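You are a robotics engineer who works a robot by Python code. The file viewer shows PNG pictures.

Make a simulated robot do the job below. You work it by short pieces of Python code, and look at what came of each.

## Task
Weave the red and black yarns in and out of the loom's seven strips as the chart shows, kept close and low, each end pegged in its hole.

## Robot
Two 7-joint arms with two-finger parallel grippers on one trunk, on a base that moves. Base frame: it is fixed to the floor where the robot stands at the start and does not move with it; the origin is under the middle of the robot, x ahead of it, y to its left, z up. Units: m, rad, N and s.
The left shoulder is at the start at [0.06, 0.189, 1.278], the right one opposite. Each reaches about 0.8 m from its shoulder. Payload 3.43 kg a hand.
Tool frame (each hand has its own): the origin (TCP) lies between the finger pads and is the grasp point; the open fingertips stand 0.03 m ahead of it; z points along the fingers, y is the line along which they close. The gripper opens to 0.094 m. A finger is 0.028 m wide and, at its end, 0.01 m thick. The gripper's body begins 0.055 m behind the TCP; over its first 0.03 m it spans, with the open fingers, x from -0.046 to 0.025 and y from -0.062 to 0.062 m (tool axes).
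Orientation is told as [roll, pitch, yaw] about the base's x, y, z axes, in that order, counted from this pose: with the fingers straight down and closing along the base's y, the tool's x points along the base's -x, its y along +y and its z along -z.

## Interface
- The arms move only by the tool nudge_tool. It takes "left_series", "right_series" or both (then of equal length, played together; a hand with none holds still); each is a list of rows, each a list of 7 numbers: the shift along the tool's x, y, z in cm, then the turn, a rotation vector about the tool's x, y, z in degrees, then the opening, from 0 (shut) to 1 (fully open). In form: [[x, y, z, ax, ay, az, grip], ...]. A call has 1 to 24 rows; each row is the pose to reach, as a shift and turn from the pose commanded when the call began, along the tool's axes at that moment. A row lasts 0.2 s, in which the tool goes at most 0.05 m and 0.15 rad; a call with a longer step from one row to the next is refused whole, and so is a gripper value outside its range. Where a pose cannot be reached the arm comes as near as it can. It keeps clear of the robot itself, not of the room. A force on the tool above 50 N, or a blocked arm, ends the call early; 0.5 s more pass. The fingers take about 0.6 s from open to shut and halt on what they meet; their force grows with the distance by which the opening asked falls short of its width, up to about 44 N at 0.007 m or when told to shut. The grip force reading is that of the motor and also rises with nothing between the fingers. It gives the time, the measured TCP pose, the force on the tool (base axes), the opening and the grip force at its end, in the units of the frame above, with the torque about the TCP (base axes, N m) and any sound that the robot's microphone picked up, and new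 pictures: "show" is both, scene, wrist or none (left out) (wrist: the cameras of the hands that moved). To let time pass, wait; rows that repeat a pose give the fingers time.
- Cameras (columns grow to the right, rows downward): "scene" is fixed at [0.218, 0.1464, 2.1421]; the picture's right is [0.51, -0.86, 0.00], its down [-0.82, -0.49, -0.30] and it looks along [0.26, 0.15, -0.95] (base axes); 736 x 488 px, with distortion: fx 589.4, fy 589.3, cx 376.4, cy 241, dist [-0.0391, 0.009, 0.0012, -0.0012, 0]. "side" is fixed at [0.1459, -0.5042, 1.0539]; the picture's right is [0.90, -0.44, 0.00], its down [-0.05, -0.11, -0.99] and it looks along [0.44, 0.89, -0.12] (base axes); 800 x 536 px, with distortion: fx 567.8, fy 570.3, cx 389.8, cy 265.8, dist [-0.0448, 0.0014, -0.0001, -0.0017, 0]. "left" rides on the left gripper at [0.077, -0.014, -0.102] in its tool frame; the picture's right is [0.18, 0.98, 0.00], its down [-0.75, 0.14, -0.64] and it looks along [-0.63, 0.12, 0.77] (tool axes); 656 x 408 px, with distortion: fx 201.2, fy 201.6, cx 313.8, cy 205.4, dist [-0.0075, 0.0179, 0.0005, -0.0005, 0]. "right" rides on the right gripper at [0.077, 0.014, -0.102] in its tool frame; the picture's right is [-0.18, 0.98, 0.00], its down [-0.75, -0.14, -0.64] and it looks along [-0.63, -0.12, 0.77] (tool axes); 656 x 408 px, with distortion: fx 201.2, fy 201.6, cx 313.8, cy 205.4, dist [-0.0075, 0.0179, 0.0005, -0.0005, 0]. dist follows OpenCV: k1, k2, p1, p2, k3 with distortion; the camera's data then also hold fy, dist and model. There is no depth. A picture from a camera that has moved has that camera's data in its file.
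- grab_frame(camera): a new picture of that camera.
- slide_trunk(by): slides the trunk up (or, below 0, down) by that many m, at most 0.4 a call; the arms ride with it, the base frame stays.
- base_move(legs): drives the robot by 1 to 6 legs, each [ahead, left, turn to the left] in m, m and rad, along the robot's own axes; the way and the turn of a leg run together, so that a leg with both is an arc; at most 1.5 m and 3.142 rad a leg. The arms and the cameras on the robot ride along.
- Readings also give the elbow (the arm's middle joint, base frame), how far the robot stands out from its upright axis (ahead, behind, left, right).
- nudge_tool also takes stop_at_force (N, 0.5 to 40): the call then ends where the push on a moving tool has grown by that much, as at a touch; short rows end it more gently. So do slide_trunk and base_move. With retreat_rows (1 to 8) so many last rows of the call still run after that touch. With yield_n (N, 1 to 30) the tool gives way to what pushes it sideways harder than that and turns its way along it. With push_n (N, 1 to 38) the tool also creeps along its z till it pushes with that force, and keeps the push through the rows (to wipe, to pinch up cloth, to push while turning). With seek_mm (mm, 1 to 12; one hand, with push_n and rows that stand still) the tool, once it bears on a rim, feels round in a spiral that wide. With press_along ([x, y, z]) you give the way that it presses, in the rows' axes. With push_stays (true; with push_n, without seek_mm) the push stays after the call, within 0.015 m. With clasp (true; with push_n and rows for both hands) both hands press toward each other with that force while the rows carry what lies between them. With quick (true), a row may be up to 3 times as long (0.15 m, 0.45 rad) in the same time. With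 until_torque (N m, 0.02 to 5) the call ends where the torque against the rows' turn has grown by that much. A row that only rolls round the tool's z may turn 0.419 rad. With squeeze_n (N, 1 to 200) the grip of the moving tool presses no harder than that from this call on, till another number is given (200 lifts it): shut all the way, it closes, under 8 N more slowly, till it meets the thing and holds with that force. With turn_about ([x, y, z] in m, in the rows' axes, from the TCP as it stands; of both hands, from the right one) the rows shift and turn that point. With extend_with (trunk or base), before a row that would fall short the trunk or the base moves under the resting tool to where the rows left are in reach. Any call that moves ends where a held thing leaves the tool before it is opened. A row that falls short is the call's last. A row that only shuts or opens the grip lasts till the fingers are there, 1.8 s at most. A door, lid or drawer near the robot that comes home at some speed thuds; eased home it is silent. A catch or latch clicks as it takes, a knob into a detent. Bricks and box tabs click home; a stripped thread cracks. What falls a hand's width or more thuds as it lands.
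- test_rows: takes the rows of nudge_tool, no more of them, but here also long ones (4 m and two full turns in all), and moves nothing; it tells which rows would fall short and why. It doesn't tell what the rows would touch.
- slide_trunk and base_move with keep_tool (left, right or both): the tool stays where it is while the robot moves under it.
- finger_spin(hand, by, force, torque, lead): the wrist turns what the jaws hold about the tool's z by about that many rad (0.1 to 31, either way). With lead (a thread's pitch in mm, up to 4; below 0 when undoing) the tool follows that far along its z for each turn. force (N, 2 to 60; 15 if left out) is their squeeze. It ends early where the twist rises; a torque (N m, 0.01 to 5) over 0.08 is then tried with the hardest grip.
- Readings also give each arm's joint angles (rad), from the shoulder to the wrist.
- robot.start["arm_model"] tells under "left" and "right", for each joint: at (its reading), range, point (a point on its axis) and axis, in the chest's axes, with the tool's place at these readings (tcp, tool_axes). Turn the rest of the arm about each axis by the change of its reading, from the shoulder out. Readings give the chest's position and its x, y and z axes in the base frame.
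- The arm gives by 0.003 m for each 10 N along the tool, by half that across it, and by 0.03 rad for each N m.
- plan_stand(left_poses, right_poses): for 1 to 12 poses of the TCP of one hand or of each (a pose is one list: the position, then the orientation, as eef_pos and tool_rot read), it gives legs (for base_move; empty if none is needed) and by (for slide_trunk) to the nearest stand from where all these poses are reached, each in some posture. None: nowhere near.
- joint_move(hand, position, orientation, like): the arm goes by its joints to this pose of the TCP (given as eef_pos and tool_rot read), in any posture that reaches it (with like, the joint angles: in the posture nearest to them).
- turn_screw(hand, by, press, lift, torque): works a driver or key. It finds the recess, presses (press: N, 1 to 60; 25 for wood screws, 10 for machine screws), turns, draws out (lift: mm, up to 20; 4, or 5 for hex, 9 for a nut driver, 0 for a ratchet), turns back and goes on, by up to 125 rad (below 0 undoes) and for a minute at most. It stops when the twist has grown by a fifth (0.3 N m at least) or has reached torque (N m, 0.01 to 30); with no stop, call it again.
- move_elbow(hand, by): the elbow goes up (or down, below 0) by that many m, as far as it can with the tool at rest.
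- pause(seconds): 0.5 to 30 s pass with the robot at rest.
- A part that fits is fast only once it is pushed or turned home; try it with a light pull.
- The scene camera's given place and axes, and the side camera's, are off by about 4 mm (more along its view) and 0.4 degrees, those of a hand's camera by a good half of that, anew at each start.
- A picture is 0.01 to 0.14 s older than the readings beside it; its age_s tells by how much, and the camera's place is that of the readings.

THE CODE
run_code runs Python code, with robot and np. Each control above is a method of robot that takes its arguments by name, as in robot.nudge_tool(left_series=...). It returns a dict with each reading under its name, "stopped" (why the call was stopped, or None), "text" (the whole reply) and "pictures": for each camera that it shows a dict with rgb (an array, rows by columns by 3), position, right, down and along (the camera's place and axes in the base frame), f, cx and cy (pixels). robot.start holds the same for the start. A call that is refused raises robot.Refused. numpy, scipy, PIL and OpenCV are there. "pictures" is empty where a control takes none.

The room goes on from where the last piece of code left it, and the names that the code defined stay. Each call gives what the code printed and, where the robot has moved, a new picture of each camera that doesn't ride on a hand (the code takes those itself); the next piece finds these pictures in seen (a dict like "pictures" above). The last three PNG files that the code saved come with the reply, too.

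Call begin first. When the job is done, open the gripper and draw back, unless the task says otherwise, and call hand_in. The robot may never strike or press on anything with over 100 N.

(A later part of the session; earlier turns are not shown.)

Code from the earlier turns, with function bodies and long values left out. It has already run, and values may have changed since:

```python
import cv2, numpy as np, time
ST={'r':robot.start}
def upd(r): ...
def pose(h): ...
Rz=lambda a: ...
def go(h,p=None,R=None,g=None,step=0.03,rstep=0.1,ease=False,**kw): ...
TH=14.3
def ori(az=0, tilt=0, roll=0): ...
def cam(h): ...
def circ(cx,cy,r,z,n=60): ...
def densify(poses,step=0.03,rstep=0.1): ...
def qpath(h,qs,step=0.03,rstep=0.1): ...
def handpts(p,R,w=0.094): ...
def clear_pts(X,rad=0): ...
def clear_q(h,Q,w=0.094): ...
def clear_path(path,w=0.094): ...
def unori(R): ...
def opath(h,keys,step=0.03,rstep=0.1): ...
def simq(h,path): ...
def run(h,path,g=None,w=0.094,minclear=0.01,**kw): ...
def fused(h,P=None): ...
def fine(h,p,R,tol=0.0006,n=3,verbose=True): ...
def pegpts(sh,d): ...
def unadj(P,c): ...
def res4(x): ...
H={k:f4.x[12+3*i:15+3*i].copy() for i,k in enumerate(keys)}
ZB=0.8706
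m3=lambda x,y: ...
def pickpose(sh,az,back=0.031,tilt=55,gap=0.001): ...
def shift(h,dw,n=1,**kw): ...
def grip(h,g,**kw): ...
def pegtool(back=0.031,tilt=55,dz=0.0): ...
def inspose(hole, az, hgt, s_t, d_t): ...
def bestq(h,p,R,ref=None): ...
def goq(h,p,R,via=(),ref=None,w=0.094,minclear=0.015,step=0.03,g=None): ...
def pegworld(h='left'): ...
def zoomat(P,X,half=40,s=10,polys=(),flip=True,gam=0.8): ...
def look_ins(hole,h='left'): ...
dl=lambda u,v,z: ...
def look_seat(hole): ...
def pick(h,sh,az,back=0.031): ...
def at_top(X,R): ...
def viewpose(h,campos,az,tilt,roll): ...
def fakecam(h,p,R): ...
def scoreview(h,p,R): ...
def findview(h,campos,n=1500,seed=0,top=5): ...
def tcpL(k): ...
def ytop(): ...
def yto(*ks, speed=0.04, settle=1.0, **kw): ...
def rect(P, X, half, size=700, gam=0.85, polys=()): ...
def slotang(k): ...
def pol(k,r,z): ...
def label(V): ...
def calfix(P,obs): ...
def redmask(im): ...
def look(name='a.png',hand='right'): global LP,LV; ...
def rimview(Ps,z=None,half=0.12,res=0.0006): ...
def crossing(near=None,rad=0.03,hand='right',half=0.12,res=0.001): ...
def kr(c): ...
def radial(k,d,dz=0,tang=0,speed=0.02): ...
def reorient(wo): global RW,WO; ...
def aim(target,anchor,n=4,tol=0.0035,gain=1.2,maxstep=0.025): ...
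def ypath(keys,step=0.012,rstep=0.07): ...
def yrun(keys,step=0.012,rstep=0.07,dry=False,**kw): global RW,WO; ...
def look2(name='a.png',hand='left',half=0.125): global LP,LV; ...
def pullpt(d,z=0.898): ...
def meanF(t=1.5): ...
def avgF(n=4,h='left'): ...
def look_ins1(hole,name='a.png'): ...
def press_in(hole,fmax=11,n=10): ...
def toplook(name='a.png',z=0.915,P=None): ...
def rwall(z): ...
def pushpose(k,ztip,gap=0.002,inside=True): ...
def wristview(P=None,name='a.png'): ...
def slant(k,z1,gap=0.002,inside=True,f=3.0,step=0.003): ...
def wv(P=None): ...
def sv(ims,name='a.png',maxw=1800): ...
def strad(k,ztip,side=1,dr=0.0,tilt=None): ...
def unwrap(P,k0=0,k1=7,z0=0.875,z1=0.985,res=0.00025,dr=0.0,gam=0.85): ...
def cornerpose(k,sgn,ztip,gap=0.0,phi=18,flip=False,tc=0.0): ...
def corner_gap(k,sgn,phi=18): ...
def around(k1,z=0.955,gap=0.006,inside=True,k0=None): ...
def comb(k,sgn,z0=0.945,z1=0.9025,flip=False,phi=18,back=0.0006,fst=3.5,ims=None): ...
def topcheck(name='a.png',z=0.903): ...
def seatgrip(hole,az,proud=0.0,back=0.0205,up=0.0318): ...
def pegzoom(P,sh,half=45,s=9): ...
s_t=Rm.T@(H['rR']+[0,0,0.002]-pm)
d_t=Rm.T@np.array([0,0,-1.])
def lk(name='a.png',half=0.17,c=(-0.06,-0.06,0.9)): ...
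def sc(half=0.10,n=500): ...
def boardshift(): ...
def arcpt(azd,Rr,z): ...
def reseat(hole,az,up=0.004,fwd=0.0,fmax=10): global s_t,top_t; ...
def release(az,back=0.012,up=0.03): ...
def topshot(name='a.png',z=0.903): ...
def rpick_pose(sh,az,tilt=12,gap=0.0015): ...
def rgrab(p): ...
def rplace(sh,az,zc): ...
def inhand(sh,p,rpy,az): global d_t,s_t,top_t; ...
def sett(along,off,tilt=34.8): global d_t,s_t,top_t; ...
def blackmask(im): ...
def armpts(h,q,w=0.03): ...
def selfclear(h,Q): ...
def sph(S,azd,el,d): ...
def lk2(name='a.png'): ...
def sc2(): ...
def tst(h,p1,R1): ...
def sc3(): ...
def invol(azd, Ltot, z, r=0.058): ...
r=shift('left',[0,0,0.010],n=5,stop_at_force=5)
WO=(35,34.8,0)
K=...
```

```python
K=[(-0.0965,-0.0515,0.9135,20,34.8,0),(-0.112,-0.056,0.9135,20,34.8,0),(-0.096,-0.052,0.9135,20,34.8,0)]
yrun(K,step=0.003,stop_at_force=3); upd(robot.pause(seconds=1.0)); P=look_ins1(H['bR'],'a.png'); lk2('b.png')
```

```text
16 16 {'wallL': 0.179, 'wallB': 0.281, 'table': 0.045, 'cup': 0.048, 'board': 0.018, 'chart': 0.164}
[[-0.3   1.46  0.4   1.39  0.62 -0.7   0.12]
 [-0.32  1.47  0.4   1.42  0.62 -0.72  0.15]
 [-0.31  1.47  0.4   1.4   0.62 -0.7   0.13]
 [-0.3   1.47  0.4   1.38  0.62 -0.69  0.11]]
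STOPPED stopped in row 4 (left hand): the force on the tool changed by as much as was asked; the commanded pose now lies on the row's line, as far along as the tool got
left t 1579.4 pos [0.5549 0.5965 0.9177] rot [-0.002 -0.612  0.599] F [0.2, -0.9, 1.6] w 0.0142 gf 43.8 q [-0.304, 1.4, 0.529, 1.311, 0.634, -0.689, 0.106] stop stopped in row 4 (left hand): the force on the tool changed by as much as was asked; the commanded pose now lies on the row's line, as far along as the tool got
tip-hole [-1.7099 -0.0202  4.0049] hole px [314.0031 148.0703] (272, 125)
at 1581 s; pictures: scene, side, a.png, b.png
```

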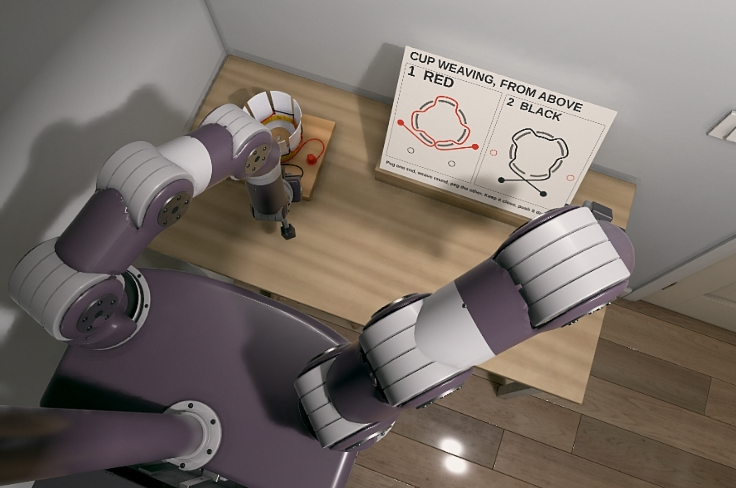

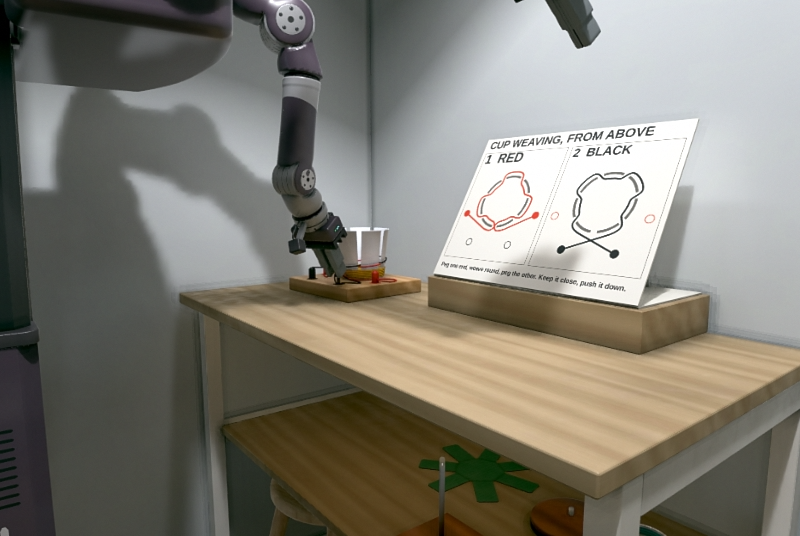

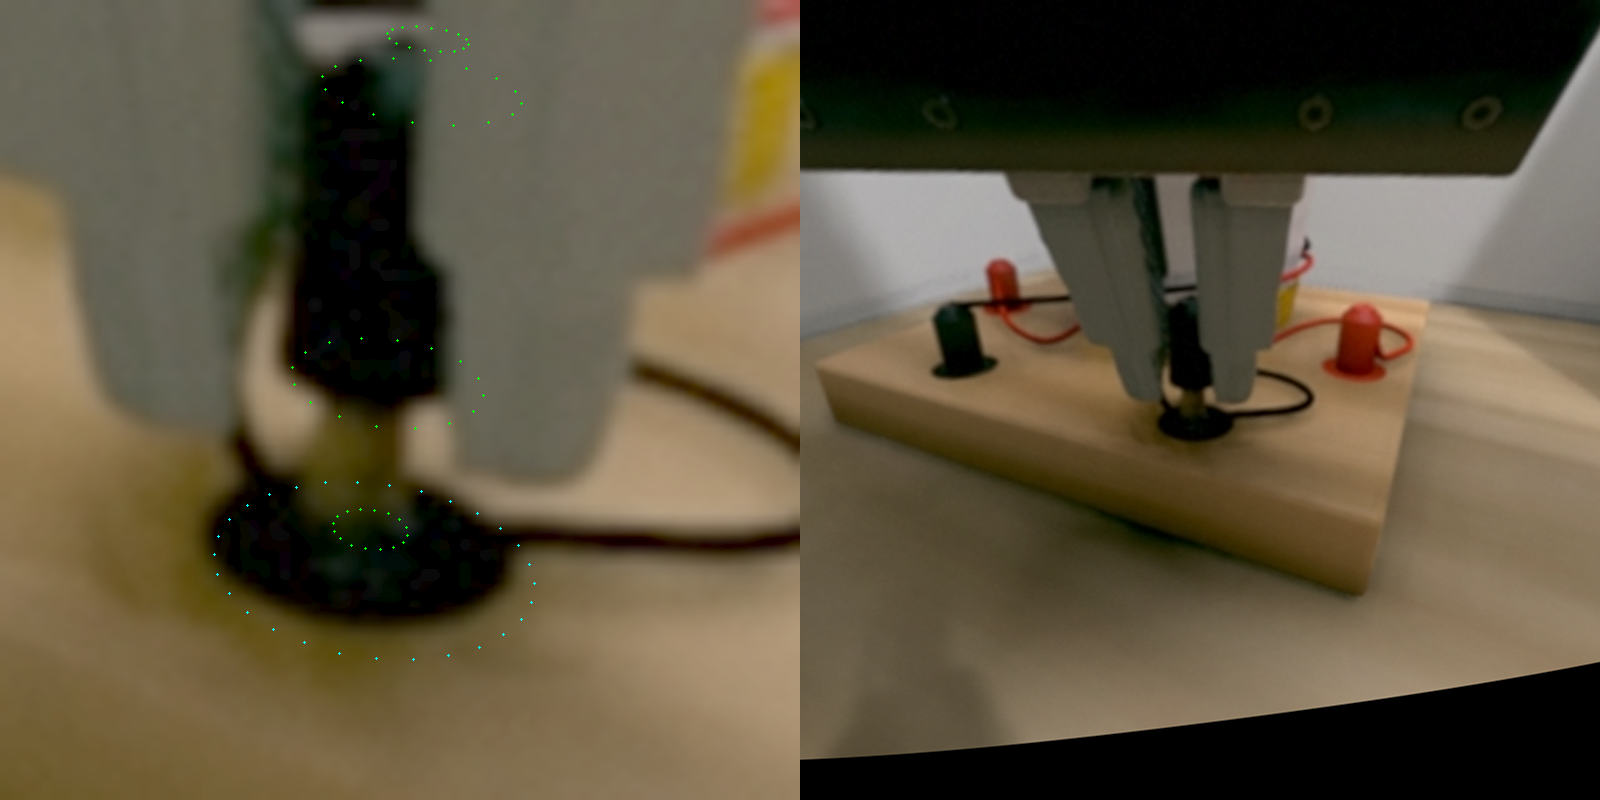

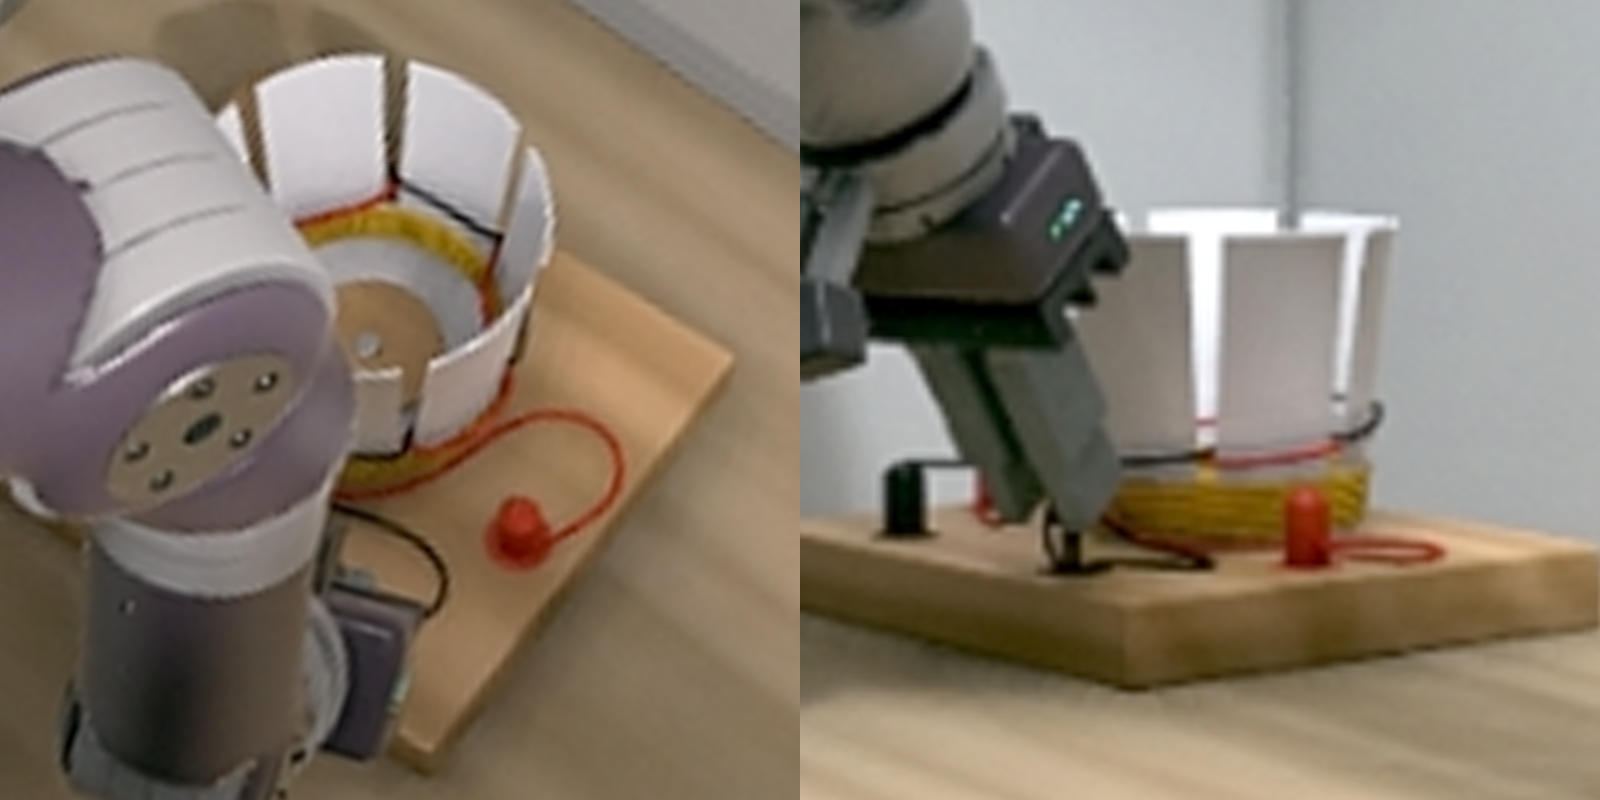

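```python
WO=(20,34.8,0); RW=ori(*WO)
shift('left',[0,0,0.006],n=3)
yto((-0.074,-0.048,0.921),speed=0.03,stop_at_force=3)
P=look_ins1(H['bR'],'a.png')
```

```text
top [-0.072 -0.049  0.921] F [-0.7, -0.4, 0.4] q [-0.27  1.41  0.48  1.28  0.66 -0.63  0.03]
tip-hole [24.6503  4.0168  8.9626] hole px [328.1992 124.9336] (286, 104)
at 1584 s; pictures: scene, side, a.png
```

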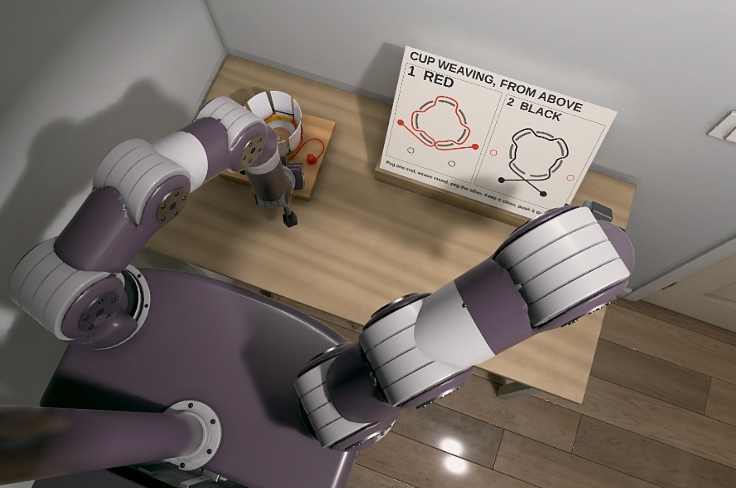

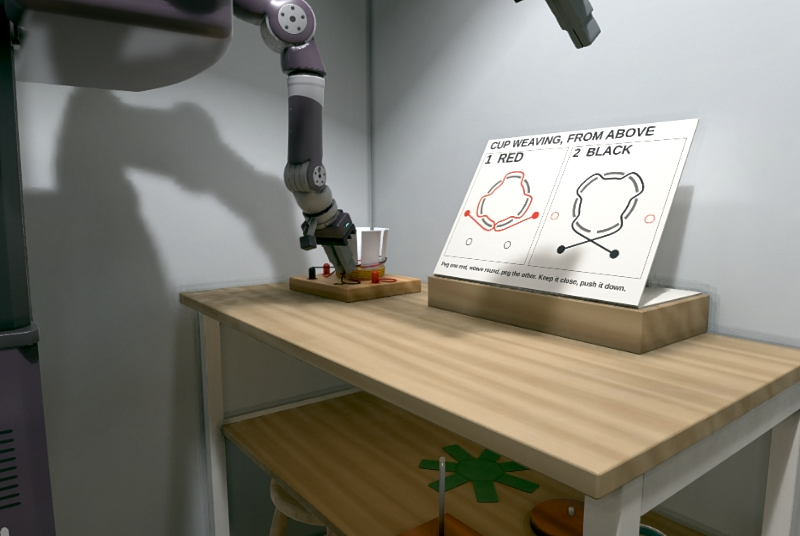

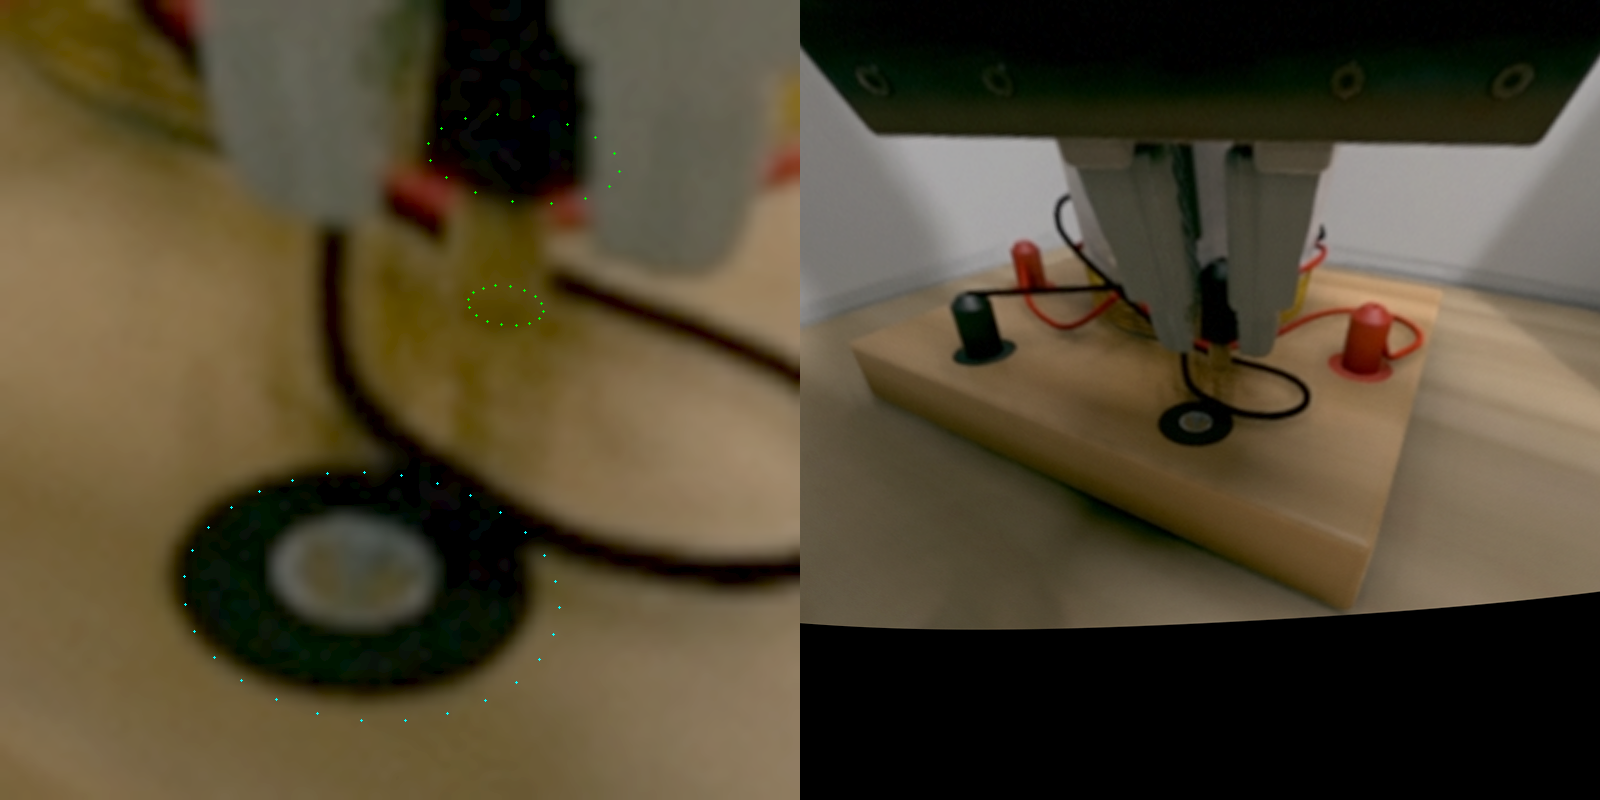

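```python
r=shift('left',[0,0,-0.012],n=16,stop_at_force=2.5); F=avgF(1); sh,d=pegworld(); print(r['stopped'],F,'tip',Rz(-TH)@(sh+d*0.013-H['bR'])*1000)
P=look_ins1(H['bR'],'a.png')
```

```text
stopped in row 12 (left hand): the force on the tool changed by as much as was asked; the commanded pose now lies on the row's line, as far along as the tool got [-0.2 -0.5 -0.9] tip [24.3398  3.0827  3.7159]
tip-hole [24.3398  3.0827  3.7159] hole px [328.5042 131.822 ] (287, 111)
at 1588 s; pictures: scene, side, a.png
```

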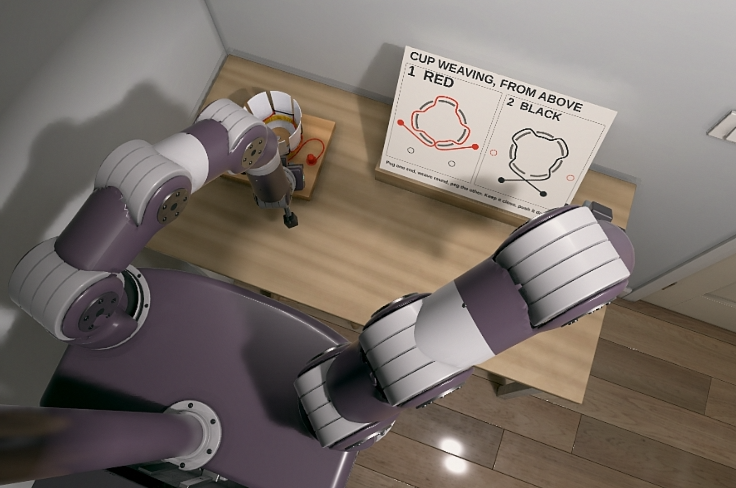

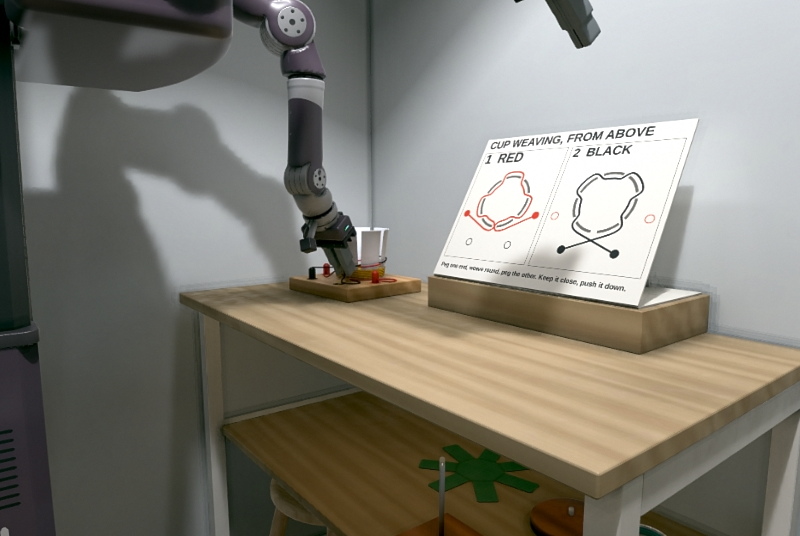

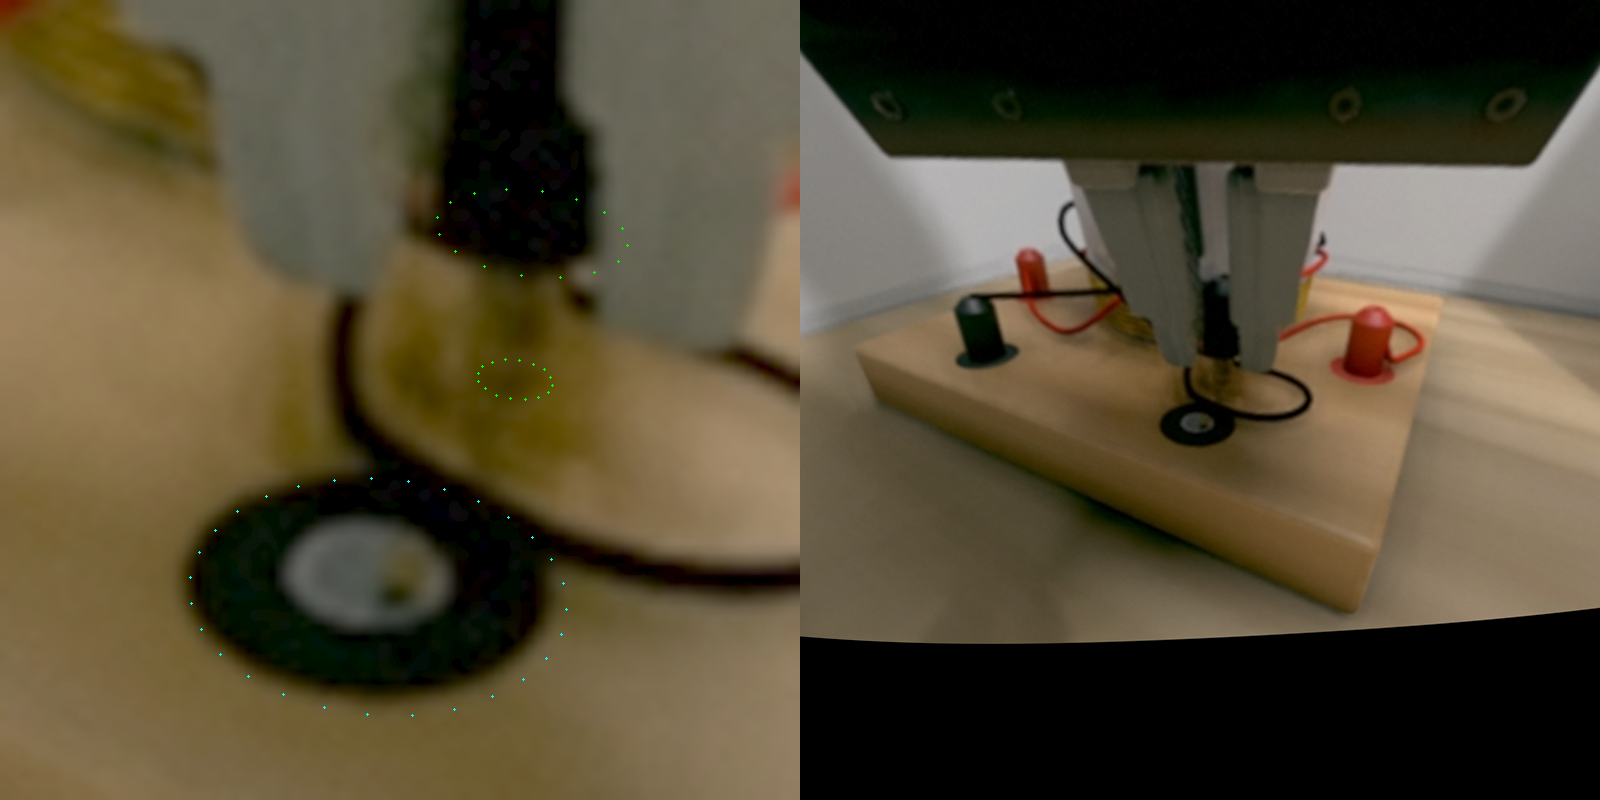

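```python
for i in range(5):
    r=shift('left',[0,0,-0.0008],n=2); F=avgF(2); sh,d=pegworld(); print(np.round(F,1),'tip',np.round(Rz(-TH)@(sh+d*0.013-H['bR'])*1000,1), 'cmd z',pose('left')[0][2], ST['r']['left_ft_torque'])
    if F[2]>3: break
P=cam('left'); S=cam('side')
sh,d=pegworld()
a,_=zoomat(P,sh,45,9,[(pegpts(sh,d),(0,255,0))],gam=0.6); b,_=zoomat(S,sh,22,18,[(pegpts(sh,d),(0,255,0)),(circ(H['bR'][0],H['bR'][1],0.013,ZB,30),(0,255,255))],gam=0.6)
sv([a,b],'a.png')
```

```text
[-0.1 -0.2  0. ] tip [23.6  3.2  2.8] cmd z 0.9173 [-0.01, 0.02, 0.01]
[ 0.2 -0.   0.9] tip [23.4  3.1  2.7] cmd z 0.9171 [0.03, -0.02, -0.02]
[0.2 0.  0.1] tip [24.   3.9  2.3] cmd z 0.9172 [0.01, -0.04, 0.02]
[0.5 2.  2.2] tip [23.4  3.9  1.7] cmd z 0.9171 [0.08, -0.06, 0.0]
[0.4 1.6 5.1] tip [23.7  3.1  1.8] cmd z 0.9164 [0.13, -0.09, 0.01]
at 1596 s; pictures: scene, side, a.png
```

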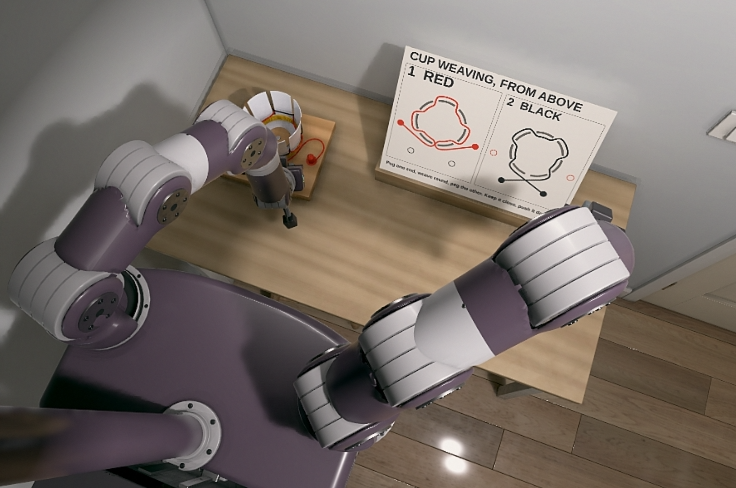

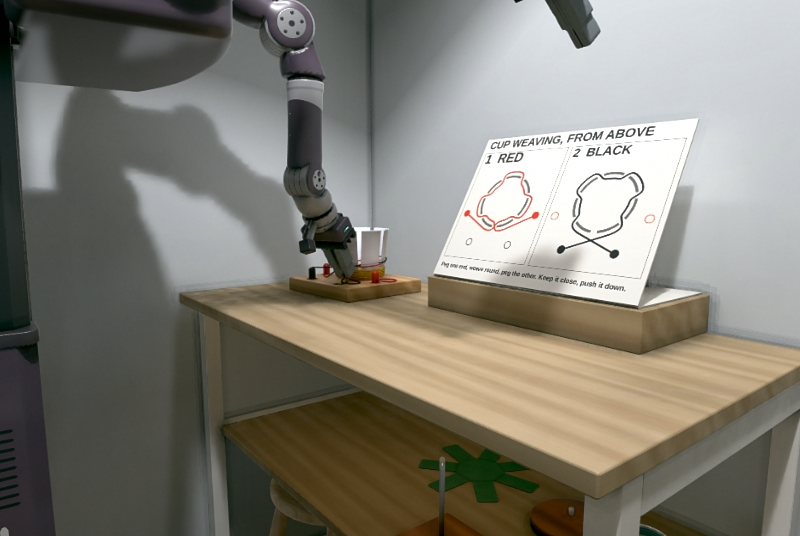

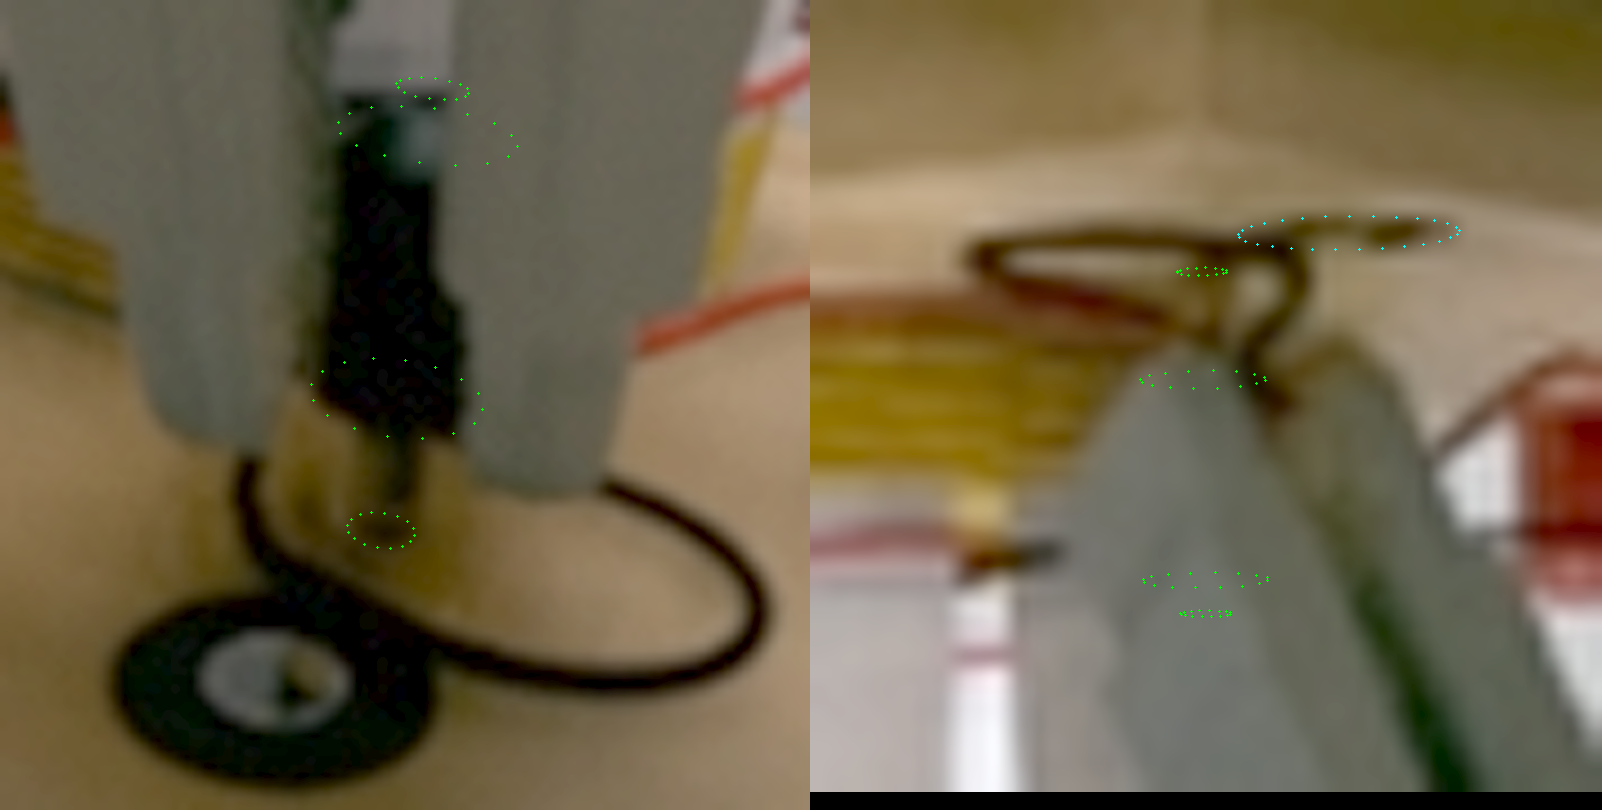

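```python
shift('left',[0,0,0.003],n=2); upd(robot.pause(seconds=0.5)); sh,d=pegworld(); e=Rz(-TH)@(sh+d*0.013-H['bR']); print(e*1000)
r=shift('left',Rz(TH)@(np.array([-0.007,0.0,0.0036])-e),n=20,stop_at_force=3); print(r['stopped']); upd(robot.pause(seconds=0.5))
P=look_ins1(H['bR'],'a.png')
```

```text
[24.8754  3.2737  2.4177]
None
tip-hole [-7.3032  0.0015  4.5702] hole px [311.5197 151.661 ] (270, 128)
at 1603 s; pictures: scene, side, a.png
```

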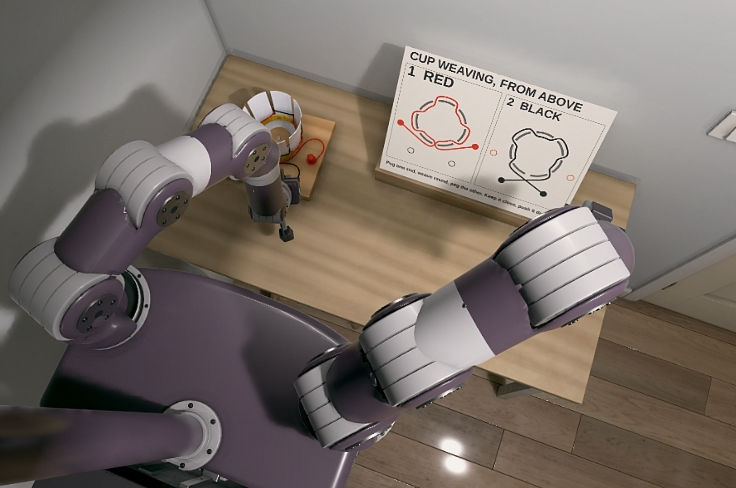

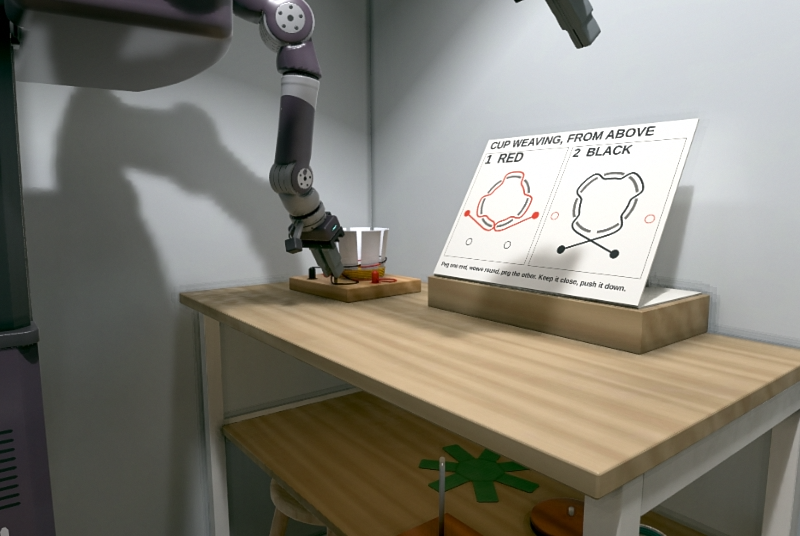

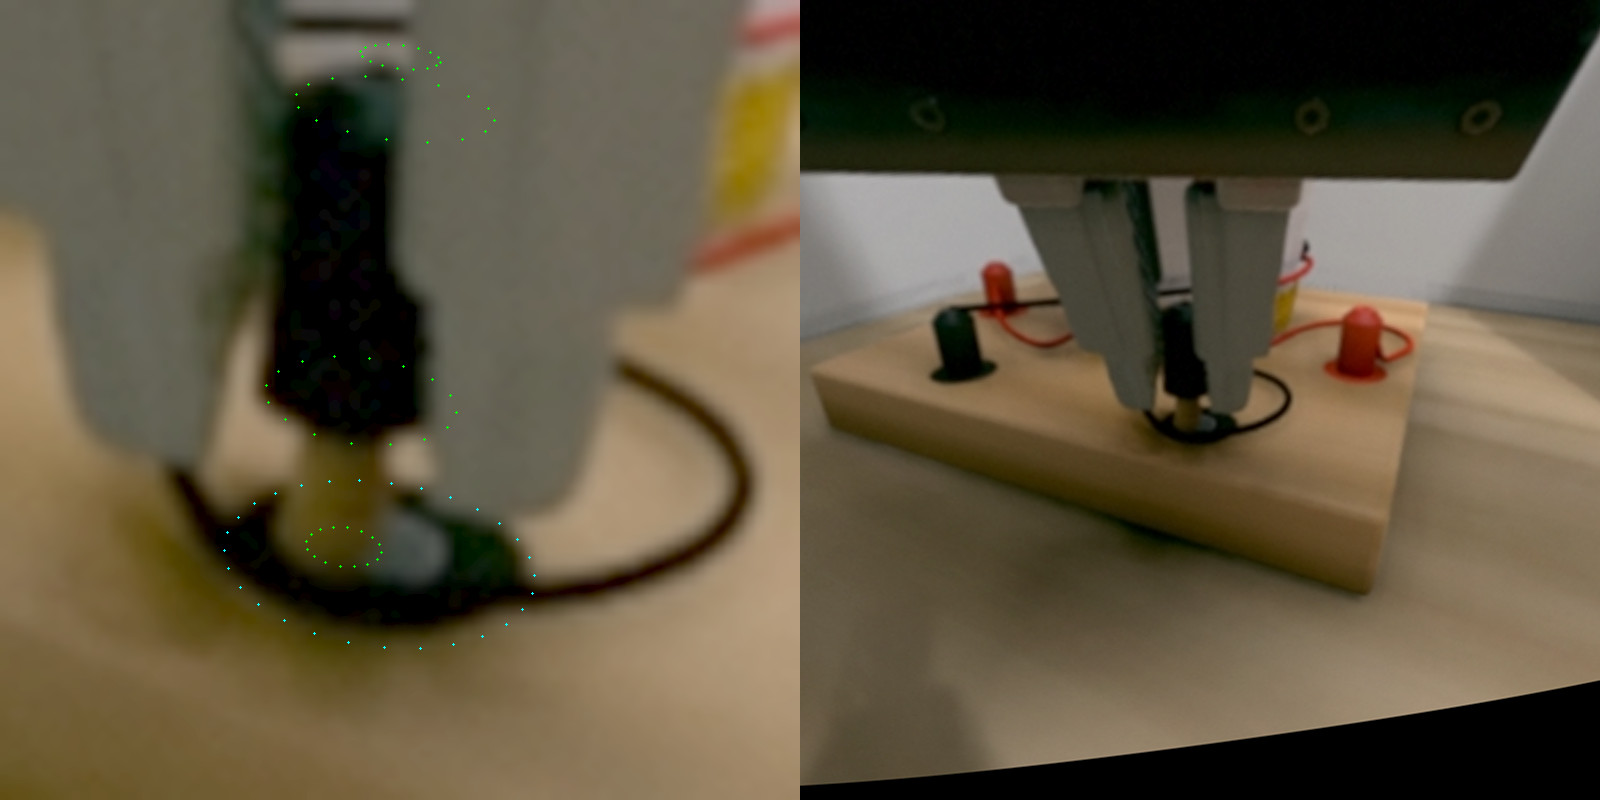

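```python
az=20
p,R,_=inspose(H['bR'],az,0.004,s_t,d_t); r=go('left',p,R,step=0.002,stop_at_force=3); fine('left',p,R,n=2)
P=look_ins1(H['bR'],'a.png')
```

```text
err mm [ 1.5 -0.6  0.8] deg [0.1  0.08 0.49]
  err mm [ 0.5  0.2 -0.3] deg [-0.13 -0.01  0.07]
tip-hole [-0.4196 -0.2694  4.2912] hole px [315.4837 147.4655] (273, 124)
at 1605 s; pictures: scene, side, a.png
```

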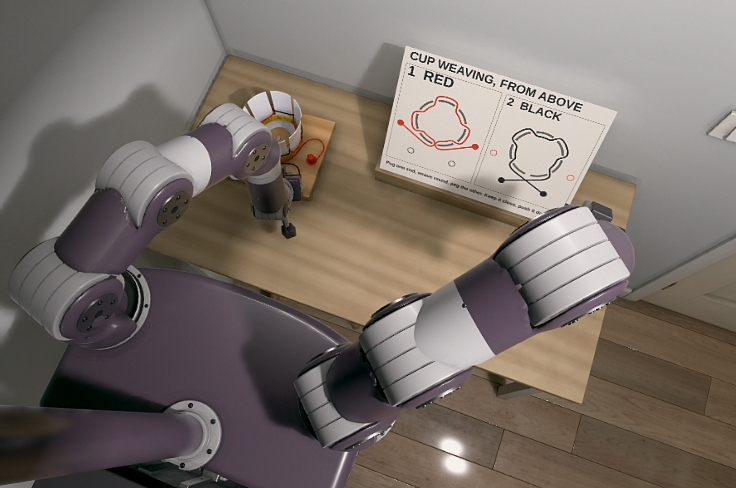

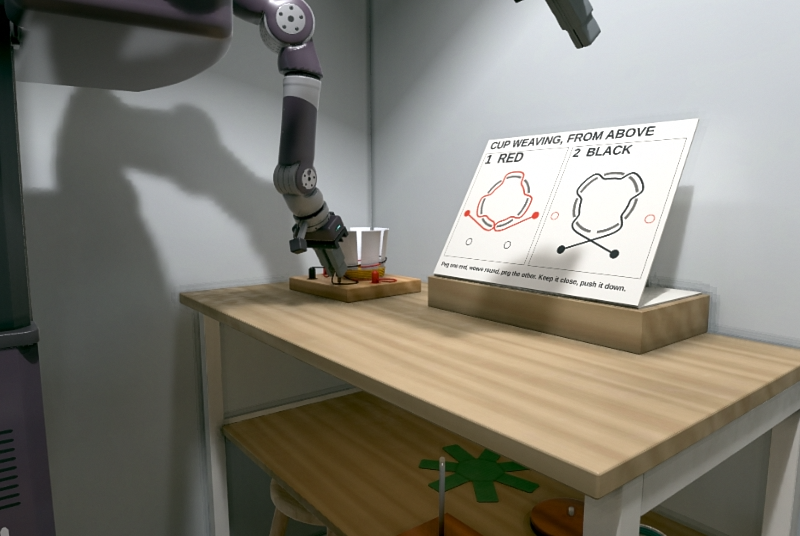

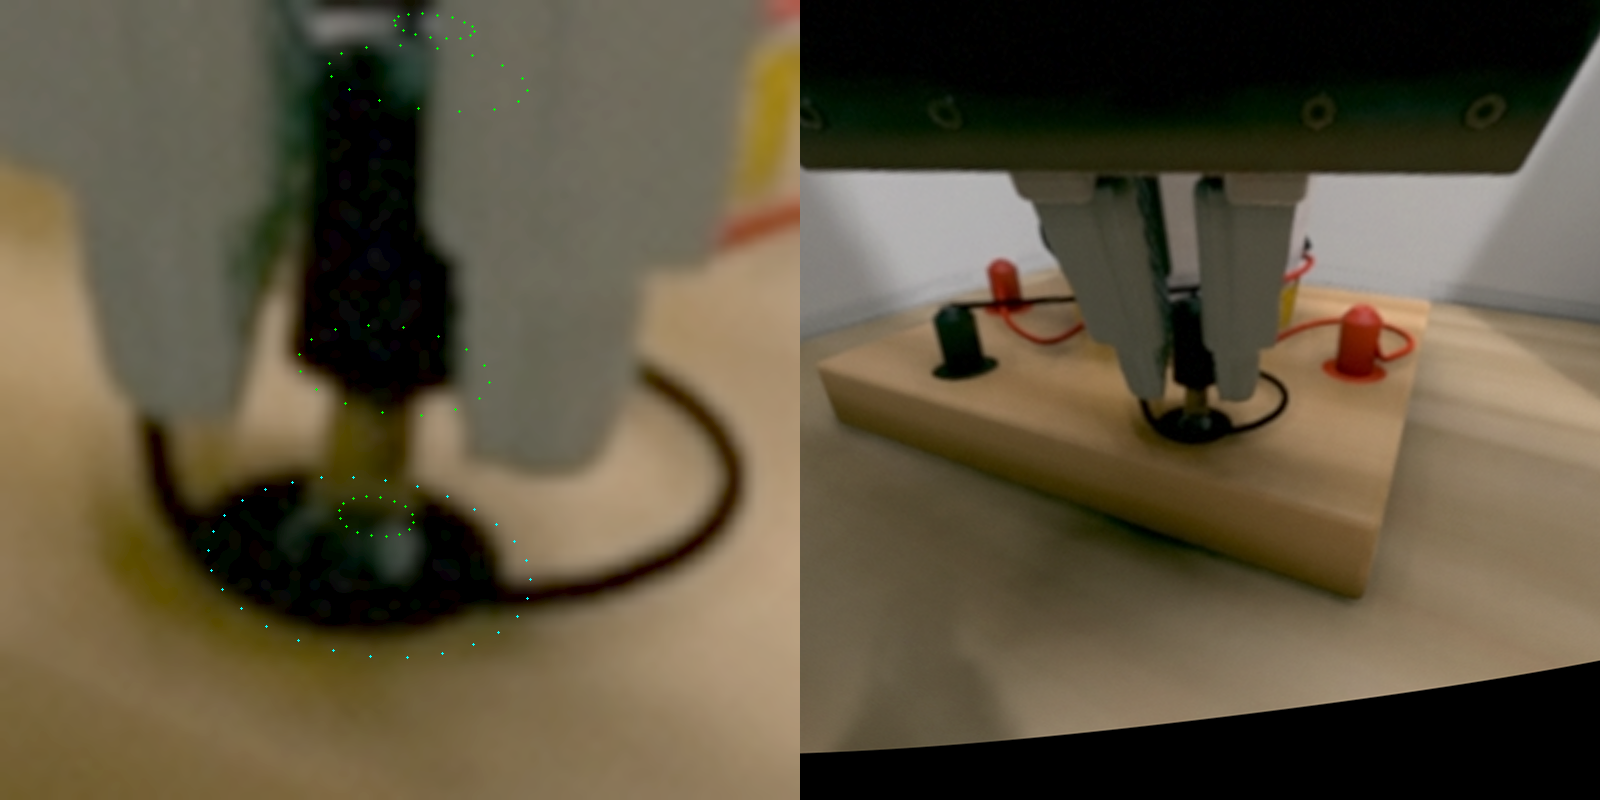

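```python
a=np.radians(110+TH); shift('left',[0.001*np.cos(a),0.001*np.sin(a),0]); okk=press_in(H['bR'],fmax=9); P=look_ins1(H['bR'],'a.png')
```

```text
tip [-0.1  1.1  3. ] [-0.2  0.8  0. ] True
not in
tip-hole [-0.1187  1.1357  3.0424] hole px [313.946  148.3418] (272, 125)
at 1609 s; pictures: scene, side, a.png
```

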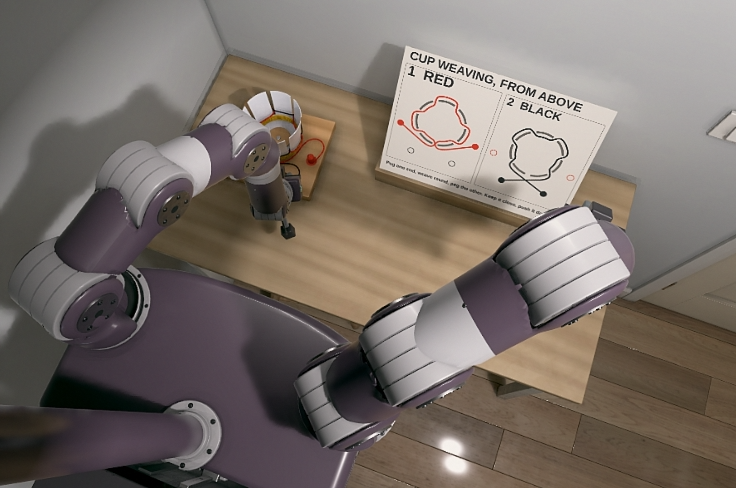

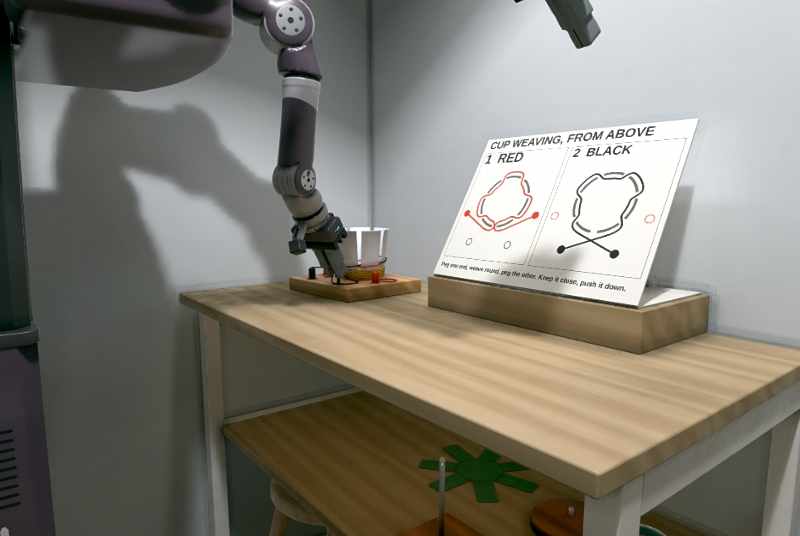

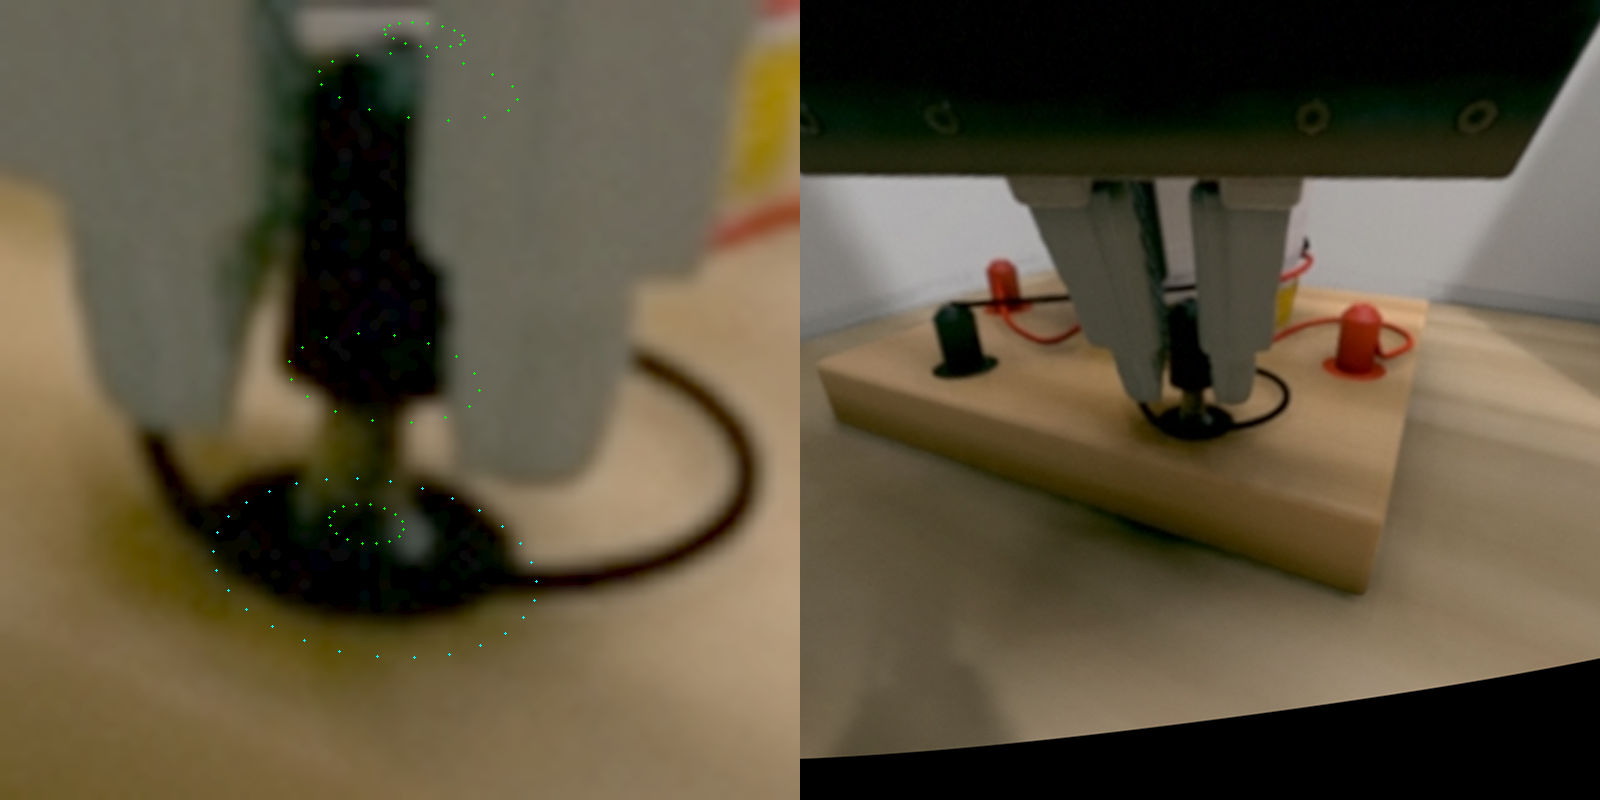

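```python
def camavg(name,n=6):
    Ps=[cam(name) for i in range(n)]; P=dict(Ps[-1]); P['rgb']=np.mean([p['rgb'].astype(float) for p in Ps],0).round().astype(np.uint8); return P
P=camavg('left'); S=camavg('side')
sh,d=pegworld()
a,_=zoomat(P,H['bR']+[0,0,0.005],22,18,[],gam=0.45); b,_=zoomat(S,H['bR']+[0,0,0.008],16,25,[],gam=0.6)
sv([a,b[::-1,::-1]],'a.png')
```

```text
at 1609 s; pictures: a.png
```

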